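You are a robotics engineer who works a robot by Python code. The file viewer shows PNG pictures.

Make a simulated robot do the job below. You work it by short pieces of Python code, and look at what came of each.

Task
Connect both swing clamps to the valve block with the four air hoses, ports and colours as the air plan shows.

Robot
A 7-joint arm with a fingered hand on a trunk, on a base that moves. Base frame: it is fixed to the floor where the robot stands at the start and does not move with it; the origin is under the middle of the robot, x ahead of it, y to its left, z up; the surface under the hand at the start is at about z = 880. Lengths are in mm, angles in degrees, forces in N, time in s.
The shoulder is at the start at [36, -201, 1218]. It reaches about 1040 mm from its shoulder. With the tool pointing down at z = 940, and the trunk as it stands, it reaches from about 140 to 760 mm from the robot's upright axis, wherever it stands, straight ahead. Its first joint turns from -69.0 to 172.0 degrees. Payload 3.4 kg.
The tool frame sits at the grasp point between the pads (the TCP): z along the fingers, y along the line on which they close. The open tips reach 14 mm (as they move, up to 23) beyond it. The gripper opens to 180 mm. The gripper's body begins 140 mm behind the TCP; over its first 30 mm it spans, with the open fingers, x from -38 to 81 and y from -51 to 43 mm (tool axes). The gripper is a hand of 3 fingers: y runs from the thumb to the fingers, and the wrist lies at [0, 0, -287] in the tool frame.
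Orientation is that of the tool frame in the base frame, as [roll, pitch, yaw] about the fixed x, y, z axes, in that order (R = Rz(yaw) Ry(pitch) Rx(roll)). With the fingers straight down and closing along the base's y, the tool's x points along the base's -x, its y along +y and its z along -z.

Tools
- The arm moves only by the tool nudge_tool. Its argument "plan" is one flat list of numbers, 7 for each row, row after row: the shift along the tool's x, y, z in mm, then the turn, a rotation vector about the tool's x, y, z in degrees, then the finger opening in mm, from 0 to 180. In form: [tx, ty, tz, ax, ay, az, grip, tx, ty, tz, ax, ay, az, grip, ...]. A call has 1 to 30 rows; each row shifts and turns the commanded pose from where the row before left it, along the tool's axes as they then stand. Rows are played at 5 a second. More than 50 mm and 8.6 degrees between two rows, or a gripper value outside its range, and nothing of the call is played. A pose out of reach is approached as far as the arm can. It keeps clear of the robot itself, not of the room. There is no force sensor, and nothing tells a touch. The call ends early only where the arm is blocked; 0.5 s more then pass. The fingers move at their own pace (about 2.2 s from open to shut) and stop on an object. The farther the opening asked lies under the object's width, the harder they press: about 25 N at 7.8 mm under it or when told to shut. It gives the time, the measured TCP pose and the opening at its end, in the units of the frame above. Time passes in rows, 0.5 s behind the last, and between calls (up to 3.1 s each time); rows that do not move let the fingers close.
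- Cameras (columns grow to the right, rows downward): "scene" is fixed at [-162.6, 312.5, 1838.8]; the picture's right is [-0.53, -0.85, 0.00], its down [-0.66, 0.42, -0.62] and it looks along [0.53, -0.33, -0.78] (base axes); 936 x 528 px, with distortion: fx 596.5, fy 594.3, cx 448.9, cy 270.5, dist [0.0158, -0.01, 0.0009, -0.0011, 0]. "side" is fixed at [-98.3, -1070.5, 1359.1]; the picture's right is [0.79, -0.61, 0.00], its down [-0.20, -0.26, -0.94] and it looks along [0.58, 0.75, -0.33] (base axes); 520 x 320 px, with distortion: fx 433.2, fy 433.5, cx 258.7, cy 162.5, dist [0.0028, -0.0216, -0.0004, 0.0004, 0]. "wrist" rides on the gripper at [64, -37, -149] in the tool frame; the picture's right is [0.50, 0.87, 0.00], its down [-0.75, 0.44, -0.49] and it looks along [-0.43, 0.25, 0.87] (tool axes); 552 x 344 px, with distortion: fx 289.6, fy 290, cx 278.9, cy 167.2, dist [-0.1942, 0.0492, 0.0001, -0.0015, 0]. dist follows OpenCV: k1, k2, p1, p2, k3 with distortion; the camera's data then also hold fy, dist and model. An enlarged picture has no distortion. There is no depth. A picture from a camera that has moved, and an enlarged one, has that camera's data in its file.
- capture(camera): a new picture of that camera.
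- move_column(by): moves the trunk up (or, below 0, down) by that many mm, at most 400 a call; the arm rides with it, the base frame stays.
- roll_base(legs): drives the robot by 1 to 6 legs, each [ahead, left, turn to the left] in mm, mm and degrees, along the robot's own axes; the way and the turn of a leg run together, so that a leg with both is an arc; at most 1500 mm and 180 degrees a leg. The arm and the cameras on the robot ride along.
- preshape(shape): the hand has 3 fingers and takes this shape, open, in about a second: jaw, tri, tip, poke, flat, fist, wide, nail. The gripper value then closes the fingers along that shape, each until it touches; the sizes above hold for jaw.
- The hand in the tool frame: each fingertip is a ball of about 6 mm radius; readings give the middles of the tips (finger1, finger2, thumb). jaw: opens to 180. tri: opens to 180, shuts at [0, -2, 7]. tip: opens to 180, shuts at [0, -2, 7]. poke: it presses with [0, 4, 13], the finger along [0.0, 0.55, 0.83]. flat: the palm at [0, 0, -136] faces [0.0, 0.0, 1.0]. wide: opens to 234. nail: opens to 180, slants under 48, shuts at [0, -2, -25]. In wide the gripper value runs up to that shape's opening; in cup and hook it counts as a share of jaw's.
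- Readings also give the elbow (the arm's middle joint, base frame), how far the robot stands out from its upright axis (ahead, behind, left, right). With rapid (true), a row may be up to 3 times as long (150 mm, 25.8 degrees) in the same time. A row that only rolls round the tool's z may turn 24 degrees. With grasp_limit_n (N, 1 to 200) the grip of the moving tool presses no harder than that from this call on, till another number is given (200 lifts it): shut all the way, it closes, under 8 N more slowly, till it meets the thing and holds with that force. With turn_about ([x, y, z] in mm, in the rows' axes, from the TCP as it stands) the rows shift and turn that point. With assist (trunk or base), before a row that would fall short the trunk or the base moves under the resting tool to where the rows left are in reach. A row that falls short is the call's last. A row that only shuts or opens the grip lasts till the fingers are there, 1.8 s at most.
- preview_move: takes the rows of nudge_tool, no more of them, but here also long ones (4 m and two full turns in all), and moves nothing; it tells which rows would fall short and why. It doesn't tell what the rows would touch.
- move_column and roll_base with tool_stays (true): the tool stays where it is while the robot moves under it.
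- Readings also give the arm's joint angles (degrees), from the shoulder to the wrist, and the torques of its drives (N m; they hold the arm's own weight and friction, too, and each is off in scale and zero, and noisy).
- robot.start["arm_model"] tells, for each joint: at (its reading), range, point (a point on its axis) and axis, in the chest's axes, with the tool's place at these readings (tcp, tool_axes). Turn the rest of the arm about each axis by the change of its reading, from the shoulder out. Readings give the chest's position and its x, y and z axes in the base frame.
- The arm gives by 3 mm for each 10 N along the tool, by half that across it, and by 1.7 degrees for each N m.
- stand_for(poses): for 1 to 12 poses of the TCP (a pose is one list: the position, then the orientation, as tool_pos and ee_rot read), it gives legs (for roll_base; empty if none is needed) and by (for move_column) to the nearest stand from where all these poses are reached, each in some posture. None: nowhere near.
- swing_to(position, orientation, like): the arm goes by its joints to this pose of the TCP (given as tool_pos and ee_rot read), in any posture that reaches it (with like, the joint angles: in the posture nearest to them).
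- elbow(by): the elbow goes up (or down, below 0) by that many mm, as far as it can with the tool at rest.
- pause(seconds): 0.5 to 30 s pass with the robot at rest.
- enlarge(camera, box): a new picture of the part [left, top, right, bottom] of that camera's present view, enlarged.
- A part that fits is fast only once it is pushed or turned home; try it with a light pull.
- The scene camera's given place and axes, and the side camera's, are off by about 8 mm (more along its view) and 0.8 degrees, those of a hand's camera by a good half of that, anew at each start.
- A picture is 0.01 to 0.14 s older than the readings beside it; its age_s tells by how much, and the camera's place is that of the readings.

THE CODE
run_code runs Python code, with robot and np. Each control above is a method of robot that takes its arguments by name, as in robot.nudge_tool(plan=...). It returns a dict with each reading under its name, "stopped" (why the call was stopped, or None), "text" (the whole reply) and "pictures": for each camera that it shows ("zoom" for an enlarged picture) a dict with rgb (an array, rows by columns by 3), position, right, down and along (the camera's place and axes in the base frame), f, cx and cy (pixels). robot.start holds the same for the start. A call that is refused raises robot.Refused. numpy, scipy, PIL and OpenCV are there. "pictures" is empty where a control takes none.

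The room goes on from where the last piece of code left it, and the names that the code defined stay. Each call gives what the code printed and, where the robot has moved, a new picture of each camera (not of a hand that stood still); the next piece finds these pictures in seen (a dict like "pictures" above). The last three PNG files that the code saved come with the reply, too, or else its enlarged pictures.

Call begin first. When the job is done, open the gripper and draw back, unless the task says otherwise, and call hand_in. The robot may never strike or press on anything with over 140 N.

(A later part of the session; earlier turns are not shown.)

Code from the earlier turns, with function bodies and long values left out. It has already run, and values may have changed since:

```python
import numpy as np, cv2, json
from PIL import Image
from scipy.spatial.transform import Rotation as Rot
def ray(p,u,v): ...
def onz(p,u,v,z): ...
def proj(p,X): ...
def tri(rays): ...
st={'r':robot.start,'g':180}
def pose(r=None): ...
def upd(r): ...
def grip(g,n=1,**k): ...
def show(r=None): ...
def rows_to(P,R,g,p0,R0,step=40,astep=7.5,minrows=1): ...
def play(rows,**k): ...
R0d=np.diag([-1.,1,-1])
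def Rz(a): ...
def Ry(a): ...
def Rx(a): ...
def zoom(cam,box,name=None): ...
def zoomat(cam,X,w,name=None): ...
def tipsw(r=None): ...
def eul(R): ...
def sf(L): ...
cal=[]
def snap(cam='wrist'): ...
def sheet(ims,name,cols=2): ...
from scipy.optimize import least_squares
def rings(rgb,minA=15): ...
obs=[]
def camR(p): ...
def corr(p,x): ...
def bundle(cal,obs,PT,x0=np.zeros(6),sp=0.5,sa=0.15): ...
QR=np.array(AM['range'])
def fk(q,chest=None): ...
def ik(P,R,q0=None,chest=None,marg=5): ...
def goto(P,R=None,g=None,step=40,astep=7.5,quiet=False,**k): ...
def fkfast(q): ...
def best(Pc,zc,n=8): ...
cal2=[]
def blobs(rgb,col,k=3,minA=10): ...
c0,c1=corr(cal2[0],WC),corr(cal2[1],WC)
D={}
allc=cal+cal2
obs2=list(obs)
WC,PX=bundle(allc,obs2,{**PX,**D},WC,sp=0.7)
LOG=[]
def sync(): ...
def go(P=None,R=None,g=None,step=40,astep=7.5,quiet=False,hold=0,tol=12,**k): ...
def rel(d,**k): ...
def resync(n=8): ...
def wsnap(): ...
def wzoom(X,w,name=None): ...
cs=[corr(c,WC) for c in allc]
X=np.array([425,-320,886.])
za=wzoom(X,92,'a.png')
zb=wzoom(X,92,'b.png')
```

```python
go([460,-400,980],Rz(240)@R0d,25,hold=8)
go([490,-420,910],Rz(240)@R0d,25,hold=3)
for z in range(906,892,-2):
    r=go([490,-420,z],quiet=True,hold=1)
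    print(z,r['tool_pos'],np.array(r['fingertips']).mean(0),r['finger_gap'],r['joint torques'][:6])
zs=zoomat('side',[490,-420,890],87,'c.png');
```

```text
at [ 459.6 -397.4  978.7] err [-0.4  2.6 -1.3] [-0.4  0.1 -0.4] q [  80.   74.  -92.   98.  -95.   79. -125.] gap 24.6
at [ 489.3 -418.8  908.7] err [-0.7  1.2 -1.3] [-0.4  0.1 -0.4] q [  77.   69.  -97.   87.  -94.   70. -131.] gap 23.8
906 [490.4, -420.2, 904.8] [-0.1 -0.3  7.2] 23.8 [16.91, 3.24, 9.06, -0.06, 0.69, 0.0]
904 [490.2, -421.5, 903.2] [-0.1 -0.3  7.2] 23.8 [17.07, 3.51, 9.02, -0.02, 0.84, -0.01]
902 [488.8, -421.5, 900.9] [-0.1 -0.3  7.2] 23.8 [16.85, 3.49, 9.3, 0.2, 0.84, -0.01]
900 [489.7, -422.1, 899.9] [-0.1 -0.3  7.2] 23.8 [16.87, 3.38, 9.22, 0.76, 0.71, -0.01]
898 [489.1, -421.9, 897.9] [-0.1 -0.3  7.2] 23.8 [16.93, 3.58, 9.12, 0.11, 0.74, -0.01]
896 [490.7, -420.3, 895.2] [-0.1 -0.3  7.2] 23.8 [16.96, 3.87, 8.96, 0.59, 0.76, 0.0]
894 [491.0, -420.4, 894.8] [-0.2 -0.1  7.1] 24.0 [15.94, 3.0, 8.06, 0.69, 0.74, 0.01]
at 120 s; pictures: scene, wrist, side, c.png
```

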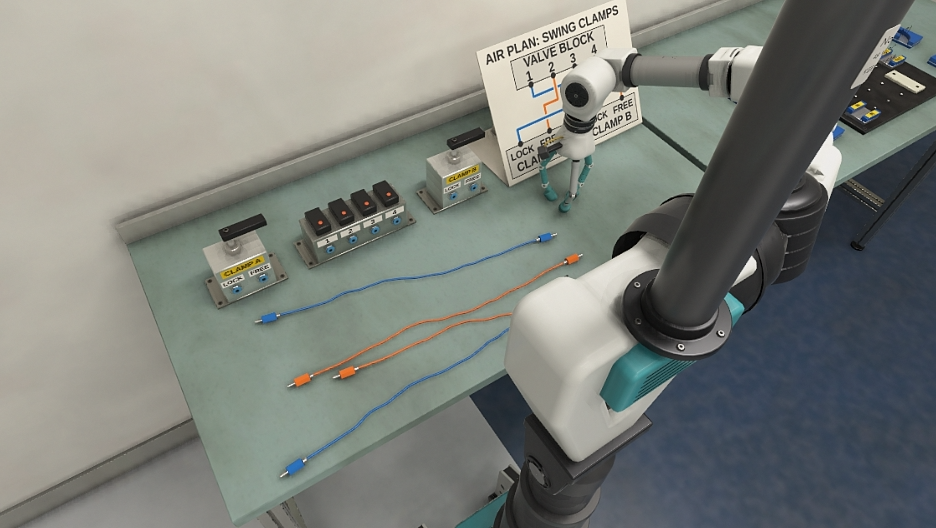

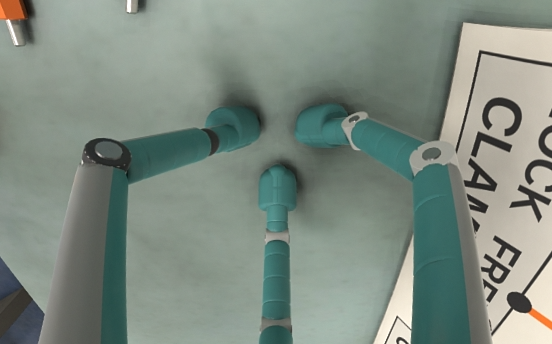

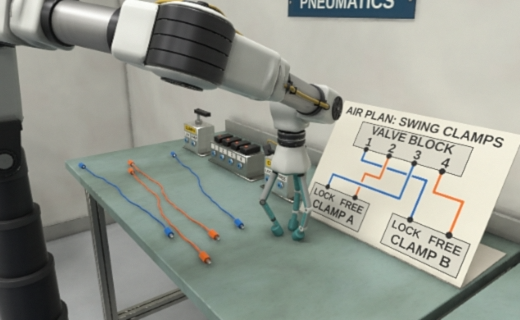

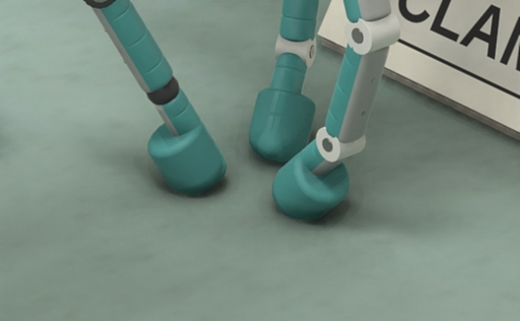

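```python
for z in [893,892]:
    r=go([490,-420,z],quiet=True,hold=1)
    print(z,r['tool_pos'],np.array(r['fingertips']).mean(0),r['finger_gap'],r['joint torques'][:6])
zs=zoomat('side',[490,-420,890],87,'c.png');zw=wzoom(pose()[0],140,'a.png')
r=go([490,-420,910],hold=1);print(r['joint torques'])
print(tri([ray(za,468,228),ray(zb,230,345)]),tri([ray(za,184,166),ray(zb,254,101)]),tri([ray(za,375,203),ray(zb,218,271)]))
```

```text
893 [491.5, -421.2, 893.4] [-0.1 -0.5  7. ] 25.6 [14.62, 4.74, 7.59, -0.4, 0.41, 0.07]
892 [491.4, -421.1, 893.3] [-0.1 -0.5  7. ] 26.1 [13.4, 3.85, 6.77, 0.32, 0.39, -0.06]
at [ 488.5 -420.5  908.4] err [-1.5 -0.5 -1.6] [-0.4  0.  -0.4] q [  76.   69.  -97.   86.  -94.   70. -131.] gap 25.4
[17.64, 3.14, 9.26, 0.19, 0.85, 0.15, 0.02]
(array([ 418.2, -345.9,  887.1]), array([0.2, 0.2])) (array([ 423.1, -309.4,  881.8]), array([1.5, 1.5])) (array([ 417.7, -335.2,  881.5]), array([1.6, 1.6]))
at 122 s; pictures: scene, wrist, side, c.png, a.png
```

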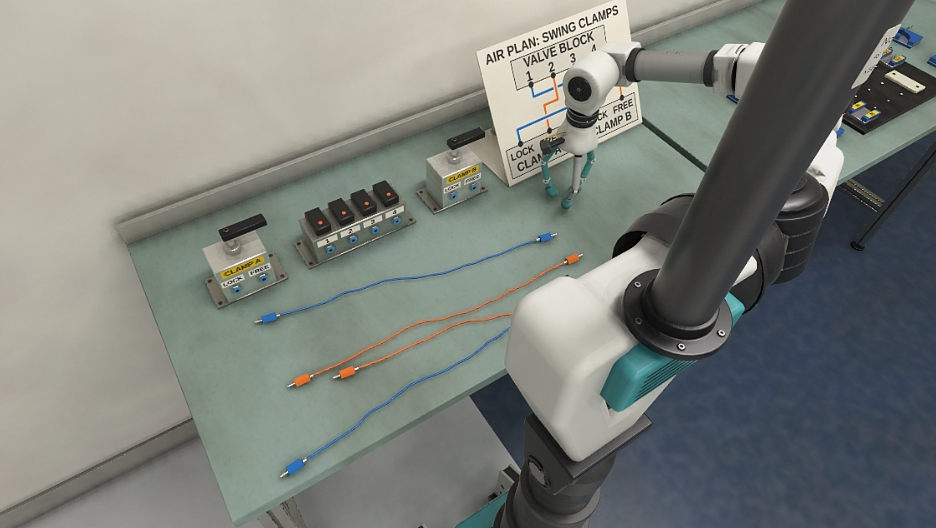

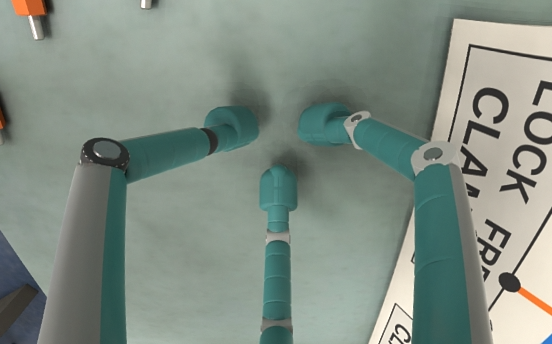

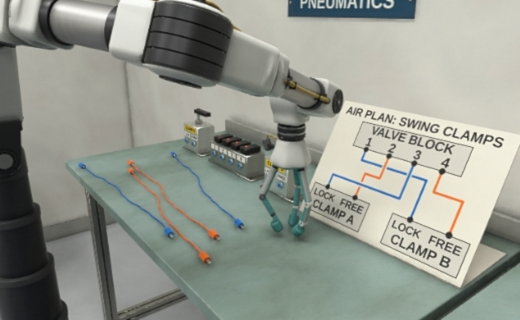

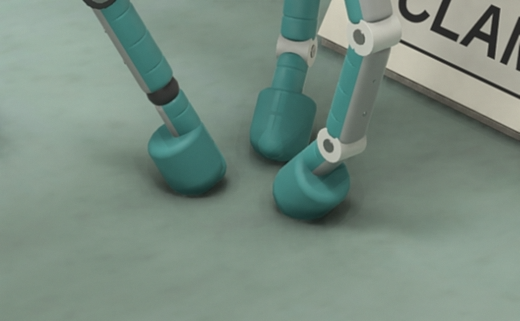

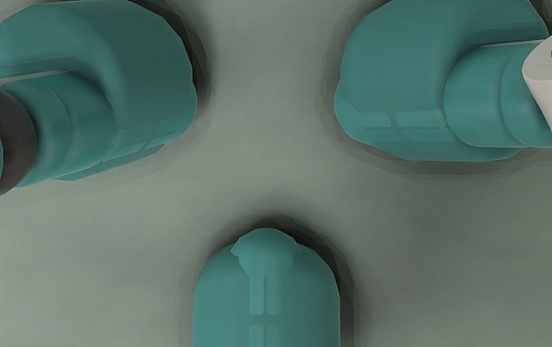

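```python
go([430,-540,930],Rz(240)@R0d,25)
go(g=180,hold=10)
go([430,-540,900],hold=2)
t0=np.array(st['r']['joint torques'])
for z in np.arange(898,884,-1.):
    r=go([430,-540,z],quiet=True,hold=1);t=np.array(r['joint torques'])
    print(z,r['tool_pos'],np.array(r['fingertips']).mean(0),r['finger_gap'],(t-t0)[:6])
    if (t-t0)[0]+(t-t0)[2]<-3.5: break
zs=zoomat('side',[430,-540,890],150,'c.png')
r=go([430,-540,930],hold=1)
```

```text
at [ 430.8 -541.8  928.8] err [ 0.8 -1.8 -1.2] [-0.1 -0.  -0.4] q [  77.   83.  -97.   85.  -90.   70. -147.] gap 25.7
at [ 430.6 -541.5  929. ] err [ 0.6 -1.5 -1. ] [-0.2  0.  -0.4] q [  77.   83.  -97.   85.  -90.   70. -147.] gap 180.1
at [ 428.3 -541.1  898. ] err [-1.7 -1.1 -2. ] [-0.2  0.  -0.4] q [  74.   81.  -98.   83.  -90.   65. -147.] gap 180.1
898.0 [428.2, -540.3, 896.6] [ 0.4 -0.1  8. ] 180.1 [-0.1 -0.7 -0.  -0.3  0.2  0. ]
897.0 [428.7, -539.7, 895.2] [ 0.4 -0.1  8. ] 180.1 [-0.1 -0.5  0.1 -0.5  0.1  0.1]
896.0 [428.3, -540.1, 895.7] [ 0.4 -0.1  8. ] 180.1 [-0.1  0.4 -0.   0.1  0.1  0. ]
895.0 [427.9, -540.0, 893.8] [ 0.4 -0.1  8. ] 180.1 [-0.   0.4 -0.1 -0.1  0.1  0. ]
894.0 [429.8, -540.5, 894.2] [ 0.4 -0.1  8. ] 180.1 [-0.2  0.5 -0.2  0.1  0.1 -0. ]
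893.0 [429.5, -540.8, 892.4] [-0.2 -0.5  6.9] 180.0 [-0.7 -0.6 -0.7 -0.1 -0.  -0.1]
892.0 [429.9, -541.2, 892.0] [-0.2 -0.5  6.9] 179.7 [-1.2 -1.  -1.2 -0.7 -0.1  0. ]
891.0 [428.9, -541.8, 890.9] [ 0.3 -0.4  6.8] 179.6 [-1.4  0.  -1.3  0.1 -0.3  0.1]
890.0 [428.8, -541.7, 890.8] [ 0.4 -0.2  7.5] 179.9 [-2.  -0.9 -2.2 -0.6 -0.2  0.2]
at [ 428.2 -544.   931.8] err [-1.8 -4.   1.8] [-0.2 -0.1 -0.4] q [  76.   83.  -96.   85.  -90.   70. -148.] gap 179.8
at 135 s; pictures: scene, wrist, side, c.png
```

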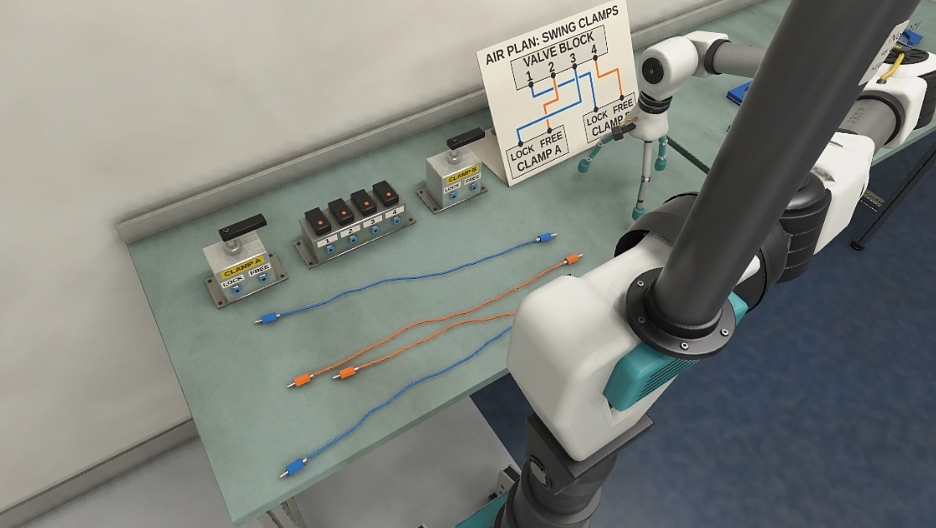

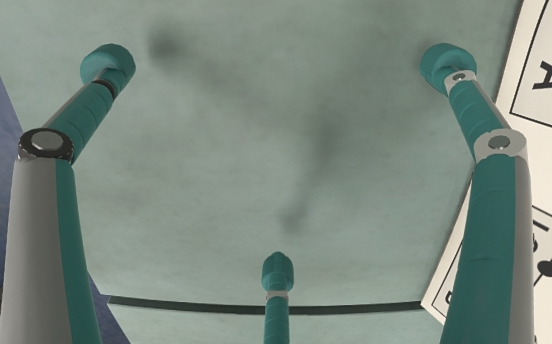

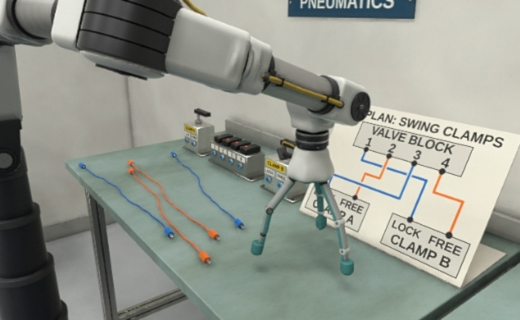

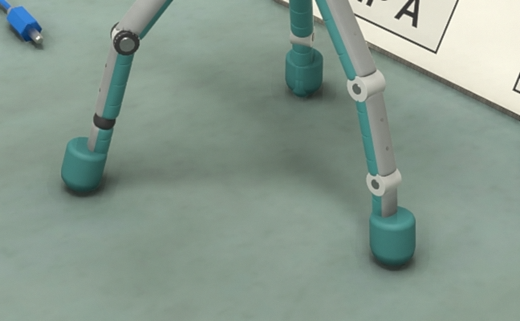

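```python
def RG(az,th=45):
    a,t=np.radians(az),np.radians(th);f=np.array([np.cos(a),np.sin(a),0]);Z=np.array([0,0,1.])
    u=f*np.cos(t)+Z*np.sin(t);z=f*np.sin(t)-Z*np.cos(t);y=-u
    return np.stack([np.cross(y,z),y,z],1)
def show_best(P,az,base=(0,0,0),cz=1379,th=45):
    Rb=Rz(base[2]);Pc=Rb.T@(np.array(P,float)-[base[0],base[1],0])-[4,-5,cz]
    o=best(Pc,Rb.T@RG(az,th)[:,2],8)
    print(P,az,base,cz,[(round(a),b.round().astype(int).tolist()) for a,b,c in o[:3]])
for P,az in [((422,-320,900),-98),((590,-205,930),0),((590,85,930),0),((545,258,900),100),((285,-400,900),-90),((250,330,900),100)]:
    show_best(P,az)
```

```text
(422, -320, 900) -98 (0, 0, 0) 1379 [(18, [84, 32, -123, 92, -110, 97]), (15, [83, 35, -127, 113, 69, -100]), (8, [6, -14, 4, 113, 116, 107])]
(590, -205, 930) 0 (0, 0, 0) 1379 [(26, [3, 25, -28, 118, -2, -70]), (26, [14, 43, -47, 118, 1, -67]), (5, [45, 56, -68, 114, -159, 62])]
(590, 85, 930) 0 (0, 0, 0) 1379 [(29, [49, 15, -92, 102, 4, -86]), (27, [23, 4, -62, 98, -17, -84]), (20, [87, 5, -117, 94, -144, 72])]
(545, 258, 900) 100 (0, 0, 0) 1379 [(30, [55, 7, -76, 73, 87, -54]), (29, [61, 6, -90, 50, -64, 49]), (26, [47, 3, -61, 73, 75, -64])]
(285, -400, 900) -90 (0, 0, 0) 1379 [(7, [-18, -8, 11, 137, 132, 100]), (5, [67, 58, -125, 136, 41, -110])]
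(250, 330, 900) 100 (0, 0, 0) 1379 [(32, [48, 10, -102, 112, 38, -45]), (32, [31, 9, -86, 112, 38, -59]), (32, [48, 9, -89, 95, -119, 44])]
at 135 s; pictures: none, as the robot has not moved
```

```python
mid=QR.mean(1);hw=(QR[:,1]-QR[:,0])/2
def ikc(P,R,base=(0,0,0),cz=1379,q0=(55,30,-85,105,45,-75,0),w=1.0):
    Rb=Rz(base[2]);Pc=Rb.T@(np.array(P,float)-[base[0],base[1],0])-[4,-5,cz];Rc=Rb.T@R
    bestv=None
    for q7 in (-100,0,100):
        def res(q):
            p,M,_=fkfast(q);return np.r_[p-Pc,Rot.from_matrix(M@Rc.T).as_rotvec()*300,((q-mid)/hw)**4*w]
        s=least_squares(res,np.r_[q0[:6],q7],bounds=(QR[:,0],QR[:,1]),max_nfev=80)
        if bestv is None or s.cost<bestv.cost: bestv=s
    s=bestv
    return s.x.round().astype(int).tolist(),round(float(np.linalg.norm(s.fun[:6])),1),round(float(np.min(np.minimum(s.x-QR[:,0],QR[:,1]-s.x))))
T=[((422,-320,900),-98),((345,-330,900),-90),((285,-400,900),-90),((590,-255,930),0),((590,85,930),0),((590,290,930),0),((545,258,900),100),((250,330,900),100)]
for base in [(0,0,0),(-60,100,0),(-60,200,0)]:
    print(base)
    for P,az in T: print('  ',P,az,ikc(P,RG(az),base))
```

```text
(0, 0, 0)
   (422, -320, 900) -98 ([83, 35, -127, 113, 69, -100, 5], 0.0, 15)
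   (345, -330, 900) -90 ([80, 41, -132, 129, 58, -104, 11], 0.0, 11)
   (285, -400, 900) -90 ([67, 58, -125, 136, 41, -110, 4], 0.0, 5)
   (590, -255, 930) 0 ([37, 61, -77, 118, 4, -57, -98], 0.0, 26)
   (590, 85, 930) 0 ([43, 14, -86, 101, 0, -87, -94], 0.0, 28)
   (590, 290, 930) 0 ([55, -16, -99, 69, 12, -83, -83], 0.0, 7)
   (545, 258, 900) 100 ([53, 6, -72, 73, 84, -57, 131], 0.0, 29)
   (250, 330, 900) 100 ([4, -4, -60, 111, 29, -79, 145], 0.0, 19)
(-60, 100, 0)
   (422, -320, 900) -98 ([77, 44, -119, 102, 59, -99, -13], 0.0, 16)
   (345, -330, 900) -90 ([72, 55, -119, 120, 46, -103, -11], 0.0, 12)
   (285, -400, 900) -90 ([55, 70, -106, 125, 33, -103, -19], 0.0, 12)
   (590, -255, 930) 0 ([44, 66, -80, 106, 13, -41, -104], 0.0, 38)
   (590, 85, 930) 0 ([48, 26, -85, 102, 5, -76, -96], 0.0, 39)
   (590, 290, 930) 0 ([55, -2, -94, 78, 11, -79, -88], 0.0, 21)
   (545, 258, 900) 100 ([56, 12, -69, 66, 94, -62, 117], 0.0, 35)
   (250, 330, 900) 100 ([8, 6, -50, 117, 42, -82, 141], 0.0, 27)
(-60, 200, 0)
   (422, -320, 900) -98 ([70, 55, -110, 98, 49, -97, -25], 0.0, 18)
   (345, -330, 900) -90 ([59, 67, -104, 115, 35, -98, -27], 0.0, 17)
   (285, -400, 900) -90 ([39, 79, -87, 118, 28, -92, -31], 0.0, 23)
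   (590, -255, 930) 0 ([47, 72, -83, 98, 19, -27, -109], 0.0, 46)
   (590, 85, 930) 0 ([46, 39, -82, 108, 6, -69, -98], 0.0, 36)
   (590, 290, 930) 0 ([51, 12, -88, 92, 6, -80, -93], 0.0, 35)
   (545, 258, 900) 100 ([51, 21, -60, 72, 93, -69, 113], 0.0, 44)
   (250, 330, 900) 100 ([5, 19, -43, 126, 51, -82, 137], 0.0, 18)
at 135 s; pictures: none, as the robot has not moved
```

```python
go([420,-400,1100],g=60)
go([420,-300,1230],Rz(180)@R0d,g=40)
r=upd(robot.roll_base(legs=[[-60,0,0],[0,100,0]]));print(r['text'])
sync()
base=tuple(r['robot x, y, heading'])
q,e,m=ikc([420,-150,1220],RG(0,20),base);print(q,e,m)
r=upd(robot.swing_to(position=[420,-150,1220],orientation=eul(RG(0,20)),like=q));print(r['text'])
st['cmd']=(np.array([420,-150,1220.]),RG(0,20));LOG.clear()
```

```text
at [ 420.7 -401.  1098.5] err [ 0.7 -1.  -1.5] [-0.2  0.  -0.4] q [  86.   81.  -83.  106.  -90.   94. -124.] gap 61.4
at [ 419.7 -301.8 1230.5] err [-0.3 -1.8  0.5] [ 0.  -0.  -0.1] q [100.  68. -79. 108. -80. 108. -48.] gap 40.7
t: 141.7
tool_pos: [364.0, -169.2, 1236.2]
ee_rot: [178.8, 0.1, 0.1]
finger_gap: 40.8
shape: jaw
fingertips: [[22.8, 13.2, 7.1], [-21.6, 12.8, 6.3], [0.2, -26.3, 8.2]]
joint angles: [100.0, 69.5, -79.5, 107.4, -80.2, 107.5, -50.4]
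joint torques: [15.62, -0.9, 8.67, -2.95, 0.68, 0.18, 0.39]
elbow: [124.5, -448.7, 1407.1]
trunk travel left (down, up): [-476.0, 67.0]
robot x, y, heading: [-61.7, 106.1, -0.2]
stands out: [519.0, 287.0, 272.0, 587.0]
chest position: [-53.9, 140.3, 1369.3]
chest axes: [[1.0, -0.0021, -0.0051], [0.0019, 0.9996, -0.0273], [0.0052, 0.0273, 0.9996]]
[111, 70, -95, 139, 87, -87, -111] 0.0 5
t: 147.3
tool_pos: [420.0, -169.8, 1215.8]
ee_rot: [-160.1, 1.1, -90.2]
finger_gap: 40.7
shape: jaw
fingertips: [[22.8, 13.2, 7.1], [-21.6, 12.8, 6.3], [0.2, -26.3, 8.2]]
joint angles: [106.2, 69.5, -89.0, 140.3, 87.0, -89.4, -109.2]
joint torques: [14.76, -4.69, 8.79, -1.63, -0.98, 0.28, -0.23]
elbow: [119.2, -452.0, 1424.7]
trunk travel left (down, up): [-476.0, 67.0]
robot x, y, heading: [-59.6, 102.7, -0.1]
stands out: [527.0, 269.0, 269.0, 643.0]
chest position: [-54.3, 75.1, 1378.7]
chest axes: [[1.0, -0.0021, -0.0039], [0.0022, 0.9998, 0.0187], [0.0039, -0.0188, 0.9998]]
at 147 s; pictures: scene, wrist, side
```

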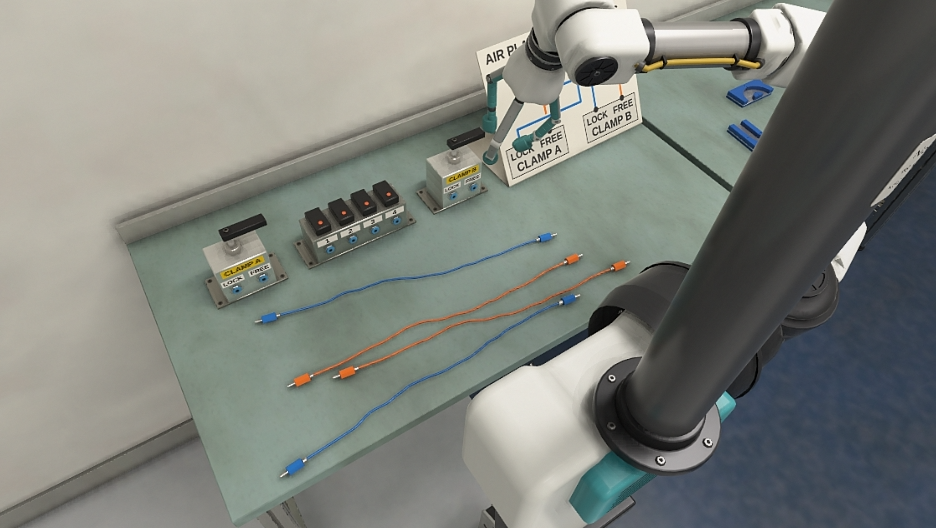

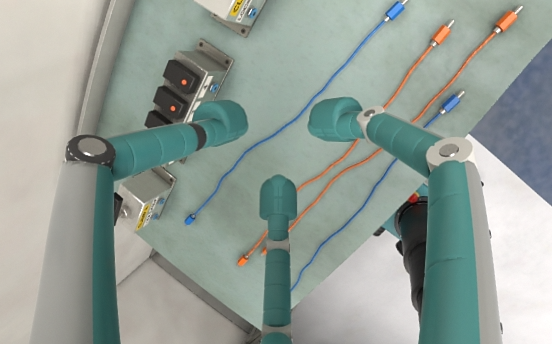

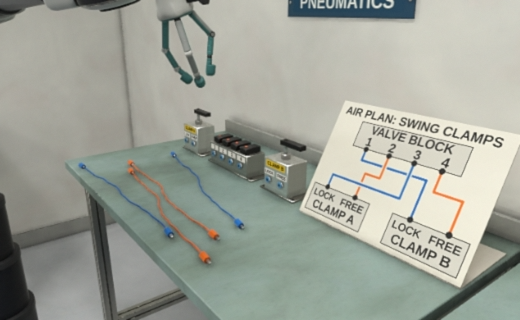

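```python
for i in range(12):
    r=upd(robot.pause(seconds=0.7 if i<8 else 3));print(r['t'],r['tool_pos'],r['ee_rot'],r['chest position'],r['robot x, y, heading'])
```

```text
148.0 [420.3, -157.6, 1218.9] [-159.9, 0.4, -90.1] [-55.5, 94.7, 1378.3] [-57.6, 101.2, -0.3]
148.7 [418.2, -140.2, 1222.7] [-159.9, -0.2, -89.9] [-56.1, 113.2, 1379.3] [-58.7, 101.6, -0.0]
149.4 [420.6, -137.4, 1222.3] [-159.8, -0.4, -89.8] [-54.6, 107.3, 1378.8] [-58.6, 103.4, -0.1]
150.1 [420.5, -152.5, 1219.8] [-159.9, 0.3, -90.0] [-54.2, 91.0, 1378.4] [-59.5, 101.5, 0.1]
150.8 [419.4, -160.1, 1218.0] [-160.0, 0.6, -90.1] [-54.0, 89.1, 1378.7] [-56.0, 104.2, 0.2]
151.5 [420.3, -153.8, 1219.5] [-159.9, 0.3, -90.0] [-54.6, 97.4, 1378.7] [-62.2, 104.7, -0.1]
152.2 [420.8, -145.7, 1221.0] [-160.0, 0.0, -90.1] [-54.5, 103.4, 1379.9] [-57.7, 102.1, -0.2]
152.9 [420.5, -146.3, 1220.5] [-160.0, 0.1, -90.0] [-55.1, 98.4, 1379.0] [-57.7, 101.7, -0.2]
155.9 [420.7, -151.1, 1219.1] [-159.9, 0.3, -90.1] [-56.1, 96.1, 1379.4] [-59.4, 104.8, -0.4]
158.9 [420.7, -151.1, 1219.1] [-159.9, 0.3, -90.1] [-56.1, 96.1, 1379.4] [-59.4, 104.8, -0.4]
161.9 [420.7, -151.1, 1219.1] [-159.9, 0.3, -90.1] [-56.1, 96.1, 1379.4] [-59.4, 104.8, -0.4]
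164.9 [420.7, -151.0, 1219.1] [-159.9, 0.3, -90.1] [-56.1, 96.1, 1379.4] [-59.4, 104.8, -0.4]
at 165 s; pictures: scene, wrist, side
```

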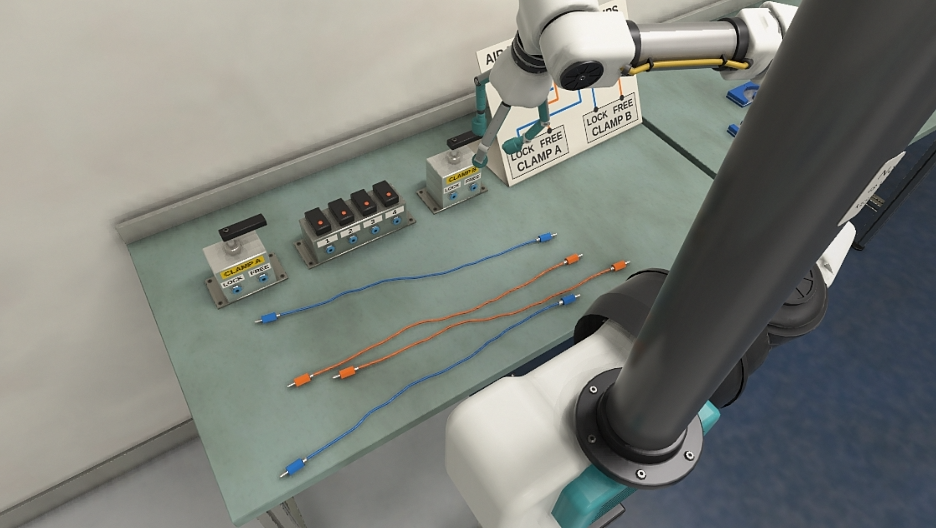

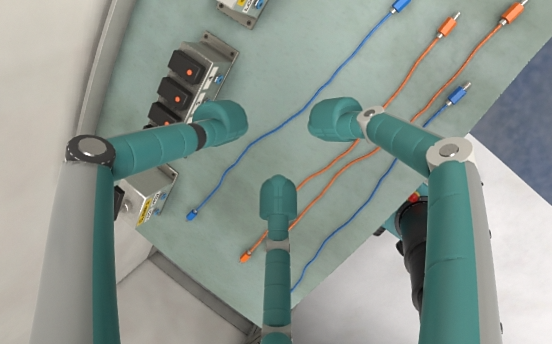

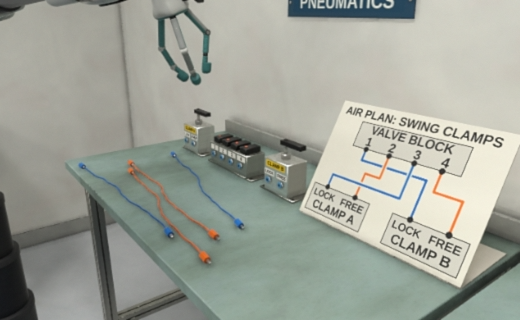

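```python
def rows_to(P,R,g,p0,R0,step=40,astep=7.5,minrows=1):
    dR=Rot.from_matrix(R0.T@R).as_rotvec()
    n=int(max(minrows,np.ceil(np.linalg.norm(P-p0)/step),np.ceil(np.degrees(np.linalg.norm(dR))/astep)))
    if n>=3:
        n=int(np.ceil(n*1.6));s=0.5-0.5*np.cos(np.linspace(0,np.pi,n+1))
    else: s=np.linspace(0,1,n+1)
    rows=[];Rc=R0
    for d in np.diff(s):
        rows.append(list(Rc.T@((P-p0)*d))+list(np.degrees(dR*d))+[g])
        Rc=Rc@Rot.from_rotvec(dR*d).as_matrix()
    return rows
def settle(mx=8):
    last=None
    for i in range(mx):
        r=upd(robot.pause(seconds=1.5))
        if last is not None and np.abs(np.array(r['tool_pos'])-last).max()<0.11: break
        last=np.array(r['tool_pos'])
    p1,R1=pose();P,R=st['cmd']
    print('  rest',i,p1,'err',p1-P,np.degrees(Rot.from_matrix(R1@R.T).as_rotvec()),'tq',r['joint torques'])
    return r
go([480,-200,1020],RG(0),21,step=25,astep=5);settle()
cal3=[snap()]
for P in [[540,-230,950],[540,-150,950],[540,-60,950],[540,40,950],[545,130,950],[545,250,950]]:
    go(P,step=20);settle();cal3.append(snap())
sheet([c['rgb'] for c in cal3],'a.png')
```

```text
at [ 479.8 -199.7 1018.9] err [-0.2  0.3 -1.1] [0.1 0.1 0.1] q [  -0.   55.  -24.  135.   14.  -70. -128.] gap 21.2
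  rest 1 [ 479.7 -199.6 1019.2] err [-0.3  0.4 -0.8] [0.1 0.1 0.1] tq [9.11, 12.22, 6.89, 5.9, -1.14, 0.4, -0.03]
at [ 538.5 -229.5  949.2] err [-1.5  0.5 -0.8] [-0.  -0.   0.2] q [   4.   51.  -28.  119.   14.  -59. -133.] gap 21.2
  rest 1 [ 538.3 -229.4  949.2] err [-1.7  0.6 -0.8] [-0.   0.1  0.1] tq [11.16, 12.21, 7.37, 6.23, -1.12, 0.43, -0.01]
at [ 538.4 -149.9  951.2] err [-1.6  0.1  1.2] [-0.   0.1  0.1] q [   9.   42.  -35.  120.    7.  -68. -131.] gap 21.2
  rest 1 [ 538.3 -150.1  950.9] err [-1.7 -0.1  0.9] [-0.   0.1  0.1] tq [11.96, 8.75, 6.54, 7.09, -1.06, 0.41, -0.01]
at [540.8 -60.8 951.4] err [ 0.8 -0.8  1.4] [-0.1  0.1  0.1] q [  14.   31.  -42.  119.   -1.  -76. -130.] gap 21.2
  rest 1 [540.8 -60.6 951.4] err [ 0.8 -0.6  1.4] [-0.   0.1  0.1] tq [13.12, 4.51, 5.27, 7.68, -1.11, 0.4, -0.03]
at [539.7  38.8 951. ] err [-0.3 -1.2  1. ] [-0.1  0.1  0.1] q [  18.   19.  -50.  113.   -9.  -82. -127.] gap 21.2
  rest 1 [539.7  38.5 950.8] err [-0.3 -1.5  0.8] [-0.   0.1  0.1] tq [13.94, -0.43, 4.38, 7.69, -1.1, 0.35, -0.02]
at [544.  130.3 950.4] err [-1.   0.3  0.4] [-0.1  0.1  0.1] q [  22.    8.  -56.  105.  -15.  -85. -124.] gap 21.2
  rest 1 [543.7 130.3 950.4] err [-1.3  0.3  0.4] [-0.   0.1  0.1] tq [14.99, -4.63, 3.73, 8.02, -1.08, 0.34, -0.01]
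at [546.7 248.7 950.8] err [ 1.7 -1.3  0.8] [-0.   0.1  0.1] q [  26.   -5.  -62.   89.  -19.  -85. -118.] gap 21.2
  rest 1 [546.7 248.8 951. ] err [ 1.7 -1.2  1. ] [-0.   0.1  0.1] tq [15.91, -9.94, 3.23, 8.24, -1.13, 0.32, -0.03]
at 203 s; pictures: scene, wrist, side, a.png
```

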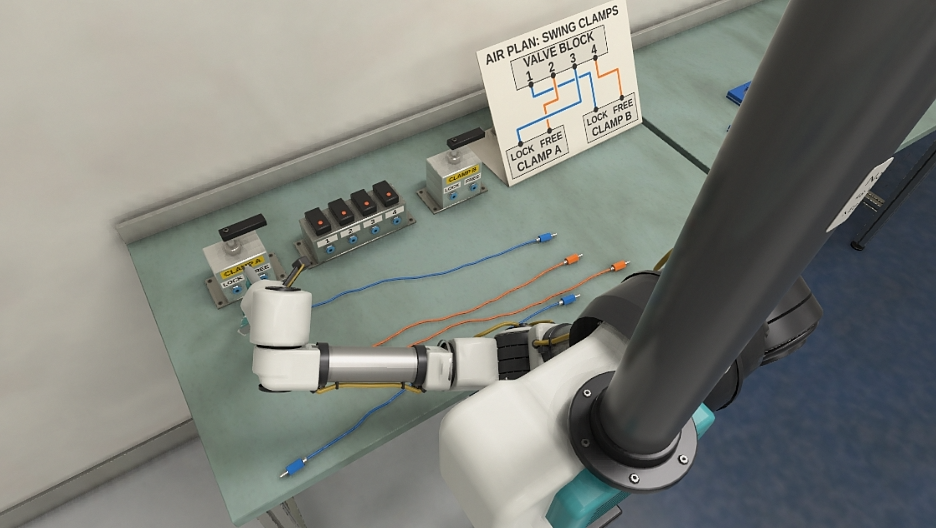

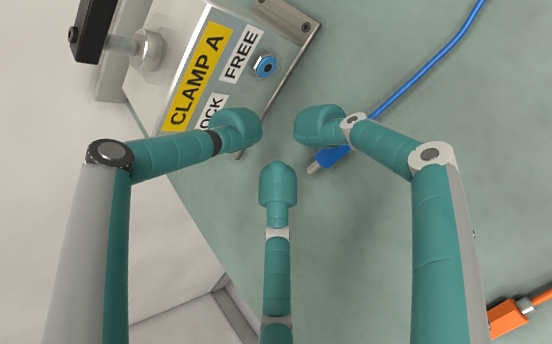

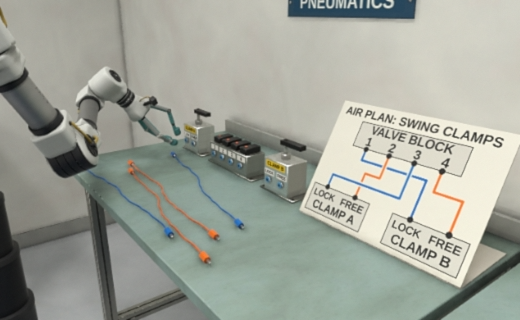

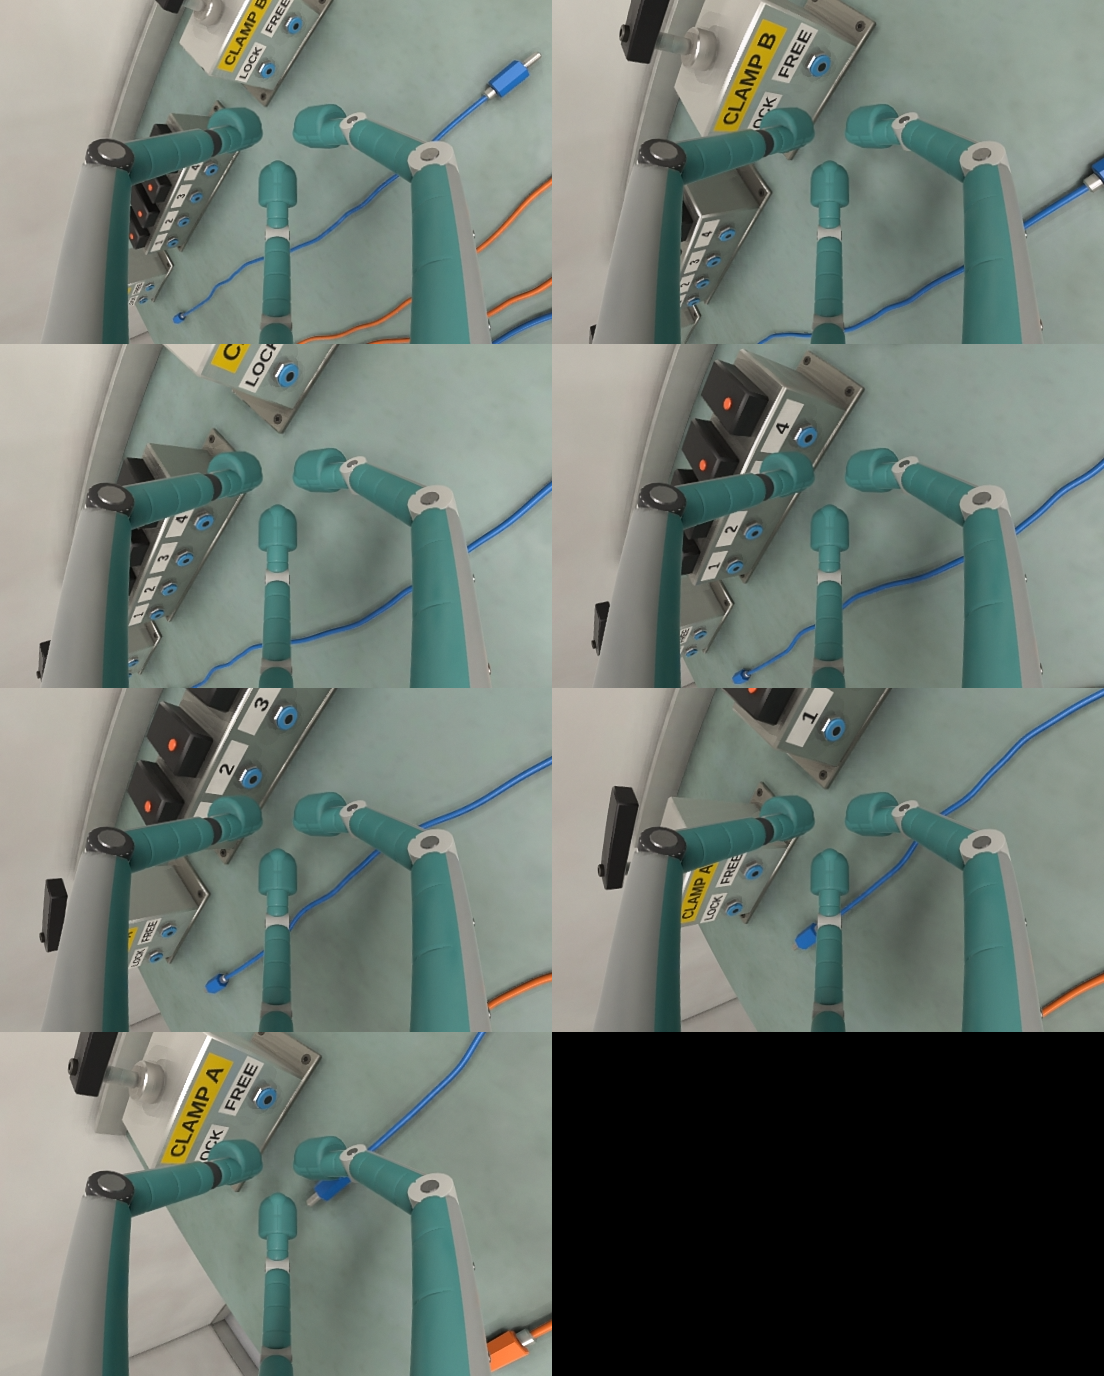

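```python
print(st['r']['elbow'])
A=cal+cal2+cal3
CT=np.mean([c['pose'][1].T@(c['position']-c['pose'][0]) for c in A],0)
CR=Rot.from_matrix([c['pose'][1].T@camR(c) for c in A]).mean().as_matrix()
print(np.round(CT,2).tolist())
for c in cal3: print(c['pose'][1].T@(c['position']-c['pose'][0])-CT,np.round(np.degrees(Rot.from_matrix(CR.T@c['pose'][1].T@camR(c)).as_rotvec()),2).tolist())
PX['AF']=np.array([609.,232,920]);PX['AL']=np.array([610.,284,920])
def ringc(rgb,uv,rad):
    # centre of the dark hole of a port near uv
    u,v=uv;x0,y0=int(u-rad),int(v-rad);x1,y1=int(u+rad+1),int(v+rad+1)
    if x0<0 or y0<0 or x1>rgb.shape[1] or y1>rgb.shape[0]: return None
    rs=rings(np.ascontiguousarray(rgb[y0:y1,x0:x1]),25)
    if not rs: return None
    r=min(rs,key=lambda r:np.hypot(r[0]+x0-u,r[1]+y0-v))
    return np.array([r[0]+x0,r[1]+y0]),r[2]
obs3=[]
for i,c in enumerate(cal3):
    cc=corr(c,WC);bs=blobs(c['rgb'],'o',1,10);out=[]
    for n,X in PX.items():
        if (X-cc['position'])@cc['along']<50: continue
        uv=proj(cc,X)[0]
        if n[0]=='D':
            cand=[b for b in bs if np.hypot(b[0]-uv[0],b[1]-uv[1])<8 and b[2]<150]
            if len(cand)==1: obs3.append((i,n,cand[0][0],cand[0][1]));out.append((n,np.array(cand[0][:2])-uv))
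        else:
            r=ringc(c['rgb'],uv,20)
            if r is not None and np.linalg.norm(r[0]-uv)<8: obs3.append((i,n,*r[0]));out.append((n,r[0]-uv))
    print(i,out)
```

```text
[144.7, -29.6, 1045.5]
[64.32, -37.47, -149.69]
[-1.5  0.8  0.9] [-0.06, 0.14, -0.05]
[-0.2 -0.7 -0.4] [0.01, 0.1, 0.05]
[ 1.8 -0.4  1.4] [0.0, -0.0, 0.05]
[ 0.4 -0.7  0.1] [0.02, 0.0, -0.02]
[-0.6 -0.1  1.2] [0.03, -0.05, -0.03]
[-0.1 -0.5 -0.8] [0.05, -0.02, -0.0]
[-0.1  1.3  0.1] [0.01, 0.0, -0.02]
0 [('BF', array([0.3, 1.9])), ('BL', array([0.5, 1.6])), ('D1', array([0.8, 0.5])), ('D2', array([0.8, 0.6])), ('D3', array([0.9, 0.7])), ('V2', array([0.3, 0.4])), ('V3', array([0.2, 0.8])), ('V4', array([0.1, 0.6]))]
1 [('BF', array([-0.9,  1.5])), ('V2', array([-0.6,  0.2])), ('V3', array([-0.6,  0.2])), ('V4', array([-0.5,  0.4]))]
2 [('BL', array([-0.1, -1.9])), ('V1', array([-0.7, -1. ])), ('V2', array([-0.6, -1.3])), ('V3', array([-0.7, -1.1])), ('V4', array([-0.3, -1.5]))]
3 [('D3', array([-0.7,  0.9])), ('D4', array([-1.,  1.])), ('V1', array([-0.7,  0.9])), ('V2', array([-0.9,  1.1])), ('V4', array([-0.8,  0.9]))]
4 [('D1', array([-0.5,  0.2])), ('D2', array([-0.7,  0.3])), ('V2', array([-0.8,  0.3])), ('V3', array([-0.6, -0.3])), ('AF', array([ 1.6, -4.4])), ('AL', array([ 1.8, -4. ]))]
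5 [('D1', array([-1.4,  2.9])), ('V1', array([ 0.4, -2.1])), ('AF', array([ 3.4, -6.3])), ('AL', array([ 2.4, -5.1]))]
6 []
at 203 s; pictures: none, as the robot has not moved
```

```python
def avgcam(c,cmdP=None):
    q=dict(c);p,R=c['pose']
    L=[c['position'],p+R@CT]
    if cmdP is not None: L+=[np.array(cmdP)+R@CT]*2
    q['position']=np.mean(L,0);return q
cp=[[480,-200,1020],[540,-230,950],[540,-150,950],[540,-60,950],[540,40,950],[545,130,950],[545,250,950]]
A=[avgcam(c) for c in cal+cal2]+[avgcam(c,p) for c,p in zip(cal3,cp)]
o3=[(i+13,n,u,v) for i,n,u,v in obs3 if not (i==5 and n=='D1')]
o3.append((19,'AF',*ringc(cal3[6]['rgb'],(266,67),20)[0]))
for n,uv in [('AF',(150,287)),('AL',(144,300))]:
    r=ringc(cal3[0]['rgb'],uv,8);print(r)
WC,PX=bundle(A,obs2+o3,PX,WC,sp=0.7,sa=0.1)
zp=wzoom(PX['AF'],110,'a.png')
```

```text
None
None
cam [2.01, -2.38, 5.55, -0.63, -0.28, -0.23] [0.43, 0.63, 1.02, 0.11, 0.07, 0.1] rms px 0.10385821685414721
AF [609.  223.9 919.8] [1.2 1.1 1.4]
AL [611.8 278.5 917.8] [2.  3.1 2.3]
BF [ 600.1 -256.9  919.6] [0.7 0.5 1. ]
BL [ 600.8 -204.9  919.8] [0.6 0.4 0.9]
D1 [633.6  83.8 975.6] [0.5 0.5 0.8]
D2 [632.7  33.8 975.7] [0.4 0.4 0.8]
D3 [631.9 -16.2 975.6] [0.4 0.3 0.8]
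D4 [631.  -66.2 975.6] [0.3 0.3 0.7]
V1 [606.4  84.8 919.6] [0.6 0.6 1. ]
V2 [605.2  34.5 919.8] [0.5 0.5 0.8]
V3 [604.3 -15.5 919.8] [0.5 0.4 0.8]
V4 [603.3 -65.5 919.8] [0.5 0.4 0.9]
[[0.64, 0.29, -0.23, -0.02, 0.14, 0.01], [0.15, -0.24, 1.05, 0.03, -0.04, 0.1], [-0.15, 0.04, 0.24, -0.0, -0.02, 0.06], [0.59, -0.37, -0.13, 0.05, 0.07, 0.01], [0.12, -0.72, -0.09, 0.06, -0.01, -0.08], [-0.64, 0.19, -0.25, -0.02, -0.04, 0.03], [0.19, 0.52, 0.59, -0.05, -0.02, 0.0], [-0.34, 0.26, -0.19, -0.03, -0.02, -0.0], [-0.23, 0.35, 0.12, -0.02, -0.02, -0.02], [0.03, 0.4, -0.1, -0.05, 0.0, -0.03], [0.28, -0.05, -0.12, 0.01, 0.01, 0.03], [-0.15, -0.52, -0.04, 0.05, -0.01, -0.01], [-0.77, 0.11, 0.05, -0.02, -0.06, -0.03], [-0.25, -0.02, 0.05, 0.0, -0.0, -0.03], [0.46, 0.13, -0.5, -0.04, 0.03, -0.04], [0.46, 0.18, 0.01, -0.03, 0.04, -0.03], [-0.39, -1.1, -0.29, 0.1, -0.03, 0.01], [0.12, -0.4, 0.09, 0.03, 0.02, -0.0], [-0.27, 0.72, 0.05, -0.06, -0.04, 0.01], [0.17, -0.06, -0.01, 0.0, 0.01, 0.0]]
at 203 s; pictures: a.png
```

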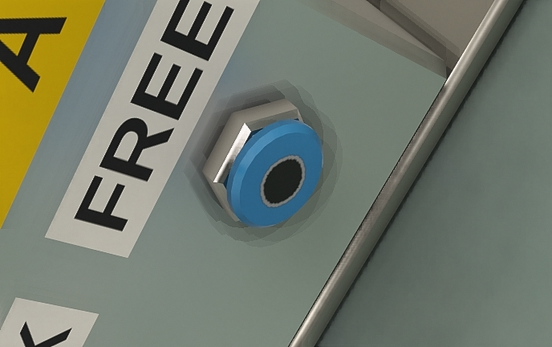

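```python
PX['AL']=PX['AF']+np.array([0.95,52,0])
def ymask(rgb):
    a=rgb.astype(int);m=((a[...,0]-a[...,2]>90)&(a[...,1]-a[...,2]>70)&(a[...,0]-a[...,1]<60)).astype(np.uint8)
    m=cv2.morphologyEx(m,cv2.MORPH_CLOSE,np.ones((7,7)));n,l,s,c=cv2.connectedComponentsWithStats(m);i=1+np.argmax(s[1:,4])
    h=cv2.convexHull(np.argwhere(l==i)[:,::-1].astype(np.int32));M=cv2.moments(h);return M['m10']/M['m00'],M['m01']/M['m00']
print('label B',tri([ray(corr(A[i],WC),*ymask(A[i]['rgb'])) for i in (0,1,2,4,5,6)]))
HL=13.;HR=8.08
def plugpts(C,M,L=HL,Rr=HR):
    a=np.radians(np.arange(6)*60);ring=np.stack([0*a,Rr*np.cos(a),Rr*np.sin(a)],1)
    return C+np.r_[ring+[L,0,0],ring-[L,0,0]]@M.T
def cyl(C,M,x0,x1,r):
    a=np.radians(np.arange(24)*15);ring=np.stack([0*a,r*np.cos(a),r*np.sin(a)],1)
    return C+np.r_[ring+[x0,0,0],ring+[x1,0,0]]@M.T
def cmask(rgb,col):
    a=cv2.GaussianBlur(rgb,(3,3),0).astype(float)
    if col=='o': return ((a[...,0]-a[...,2]>45)&(a[...,0]-a[...,1]>35)).astype(np.uint8)
    return ((a[...,2]-a[...,0]>38)&(a[...,2]-a[...,1]>18)).astype(np.uint8)
def sdist(poly,pts):
    # signed distance to a convex polygon (max over edges)
    h=poly[cv2.convexHull(poly.astype(np.float32),returnPoints=False)[:,0]]
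    e=np.roll(h,-1,0)-h;n=np.stack([e[:,1],-e[:,0]],1);n/=np.linalg.norm(n,axis=1)[:,None]+1e-9
    if ((h.mean(0)-h[0])@n[0])>0:n=-n
    return np.max(pts@n.T-(h*n).sum(1),1)
def contour(p,col,X):
    mm=p['f']/((X-p['position'])@p['along']);k=int(6*mm)|1
    m=cmask(p['rgb'],col);mo=cv2.morphologyEx(m,cv2.MORPH_OPEN,cv2.getStructuringElement(cv2.MORPH_ELLIPSE,(k,k)))
    n,l,s,c=cv2.connectedComponentsWithStats(mo);uv=proj(p,X)[0]
    i=1+np.argmin(np.linalg.norm(c[1:]-uv,axis=1))
    mk=m*cv2.dilate((l==i).astype(np.uint8),np.ones((int(mm*2)|1,)*2))
    ct=max(cv2.findContours(mk,cv2.RETR_EXTERNAL,cv2.CHAIN_APPROX_NONE)[0],key=len)[:,0].astype(float)
    a=p['rgb'].astype(float);teal=((a[...,1]-a[...,0]>38)&(np.abs(a[...,1]-a[...,2])<22)).astype(np.uint8)
    teal=cv2.dilate(cv2.morphologyEx(teal,cv2.MORPH_OPEN,np.ones((3,3))),np.ones((9,9)))
    H,W=m.shape;ci=ct.astype(int)
    ok=(teal[ci[:,1],ci[:,0]]==0)&(ci[:,0]>1)&(ci[:,0]<W-2)&(ci[:,1]>1)&(ci[:,1]<H-2)
    return ct[ok],c[i],mm
def overlay(p,C,M,name=None,extra=None):
    im=p['rgb'].copy()
    for P3 in (plugpts(C,M),cyl(C,M,HL,HL+12.5,3),cyl(C,M,-HL-8.5,-HL,4.4)):
        h=cv2.convexHull(proj(p,P3).astype(np.float32));cv2.polylines(im,[np.round(h*16).astype(np.int32)],True,(255,255,0),1,cv2.LINE_AA,4)
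    if extra is not None:
        for q in proj(p,extra): cv2.drawMarker(im,tuple(np.round(q).astype(int).tolist()),(255,0,255),cv2.MARKER_CROSS,9,1)
    if name: Image.fromarray(im).save(name)
    return im
def fit_table(p,col,X,az,name=None,free=False):
    ct,c,mm=contour(p,col,np.array(X,float));X0=onz(p,*c,887)
    def res(x):
        return (sdist(proj(p,plugpts(np.r_[x[:2],887],Rz(x[2]),*(x[3:] if free else (HL,HR)))),ct)+0.5)/mm
    s=least_squares(res,np.r_[X0[:2],az,HL,HR] if free else np.r_[X0[:2],az],loss='cauchy',f_scale=0.3,diff_step=1e-4)
    print('plug',np.round(s.x,2).tolist(),'med res',round(float(np.median(np.abs(s.fun))),2),len(ct))
    C=np.r_[s.x[:2],887]
    if name: overlay(p,C,Rz(s.x[2]),name)
    return C,s.x[2]
fit_table(za,'b',[421,-321,887],-98,None,True);C,az=fit_table(zb,'b',[421,-321,887],-98,'b.png',True)
CP=np.array([0,8.1,7.])
def tcp_for(pinch,R): return np.array(pinch,float)-R@CP
go([500,50,1020],RG(0),step=30)
go([470,-150,1020],RG(-45),step=25,astep=5);print(st['r']['elbow'])
go(tcp_for(C+[0,0,60],RG(az)),RG(az),40,step=25,astep=5);settle();print(st['r']['elbow'])
z1=wzoom(C,130);fit_table(z1,'b',C,az,'a.png')
```

```text
label B (array([ 610.2, -231.3,  964.1]), array([2.1, 0.7, 0.9, 1.4, 0.2, 0.4]))
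plug [423.21, -320.12, -101.98, 12.84, 8.09] med res 0.04 614
plug [423.42, -319.05, -101.96, 12.39, 8.12] med res 0.05 579
at [ 501.5   50.2 1021.8] err [1.5 0.2 1.8] [-0.   0.1  0.1] q [  19.   16.  -50.  125.  -10.  -96. -131.] gap 21.2
at [ 470.9 -150.4 1019.5] err [ 0.9 -0.4 -0.5] [ 0.1 -0.1 -0.1] q [  13.   11.  -33.  119.  -30. -111. -116.] gap 21.2
[75.9, -154.5, 1013.7]
at [ 423.7 -320.1  957.2] err [ 0.4 -0.3 -0.5] [ 0.   0.2 -0.1] q [  23.   -9.    7.   86.  -59. -106.  -99.] gap 39.7
  rest 1 [ 423.6 -320.   957.6] err [ 0.3 -0.2 -0.1] [-0.2  0.2 -0.1] tq [18.4, -1.6, -2.02, 7.97, -1.09, 0.12, -0.02]
[135.6, -42.1, 1036.8]
plug [422.93, -318.93, -101.83] med res 0.14 358
at 217 s; pictures: scene, wrist, side, b.png, a.png
```

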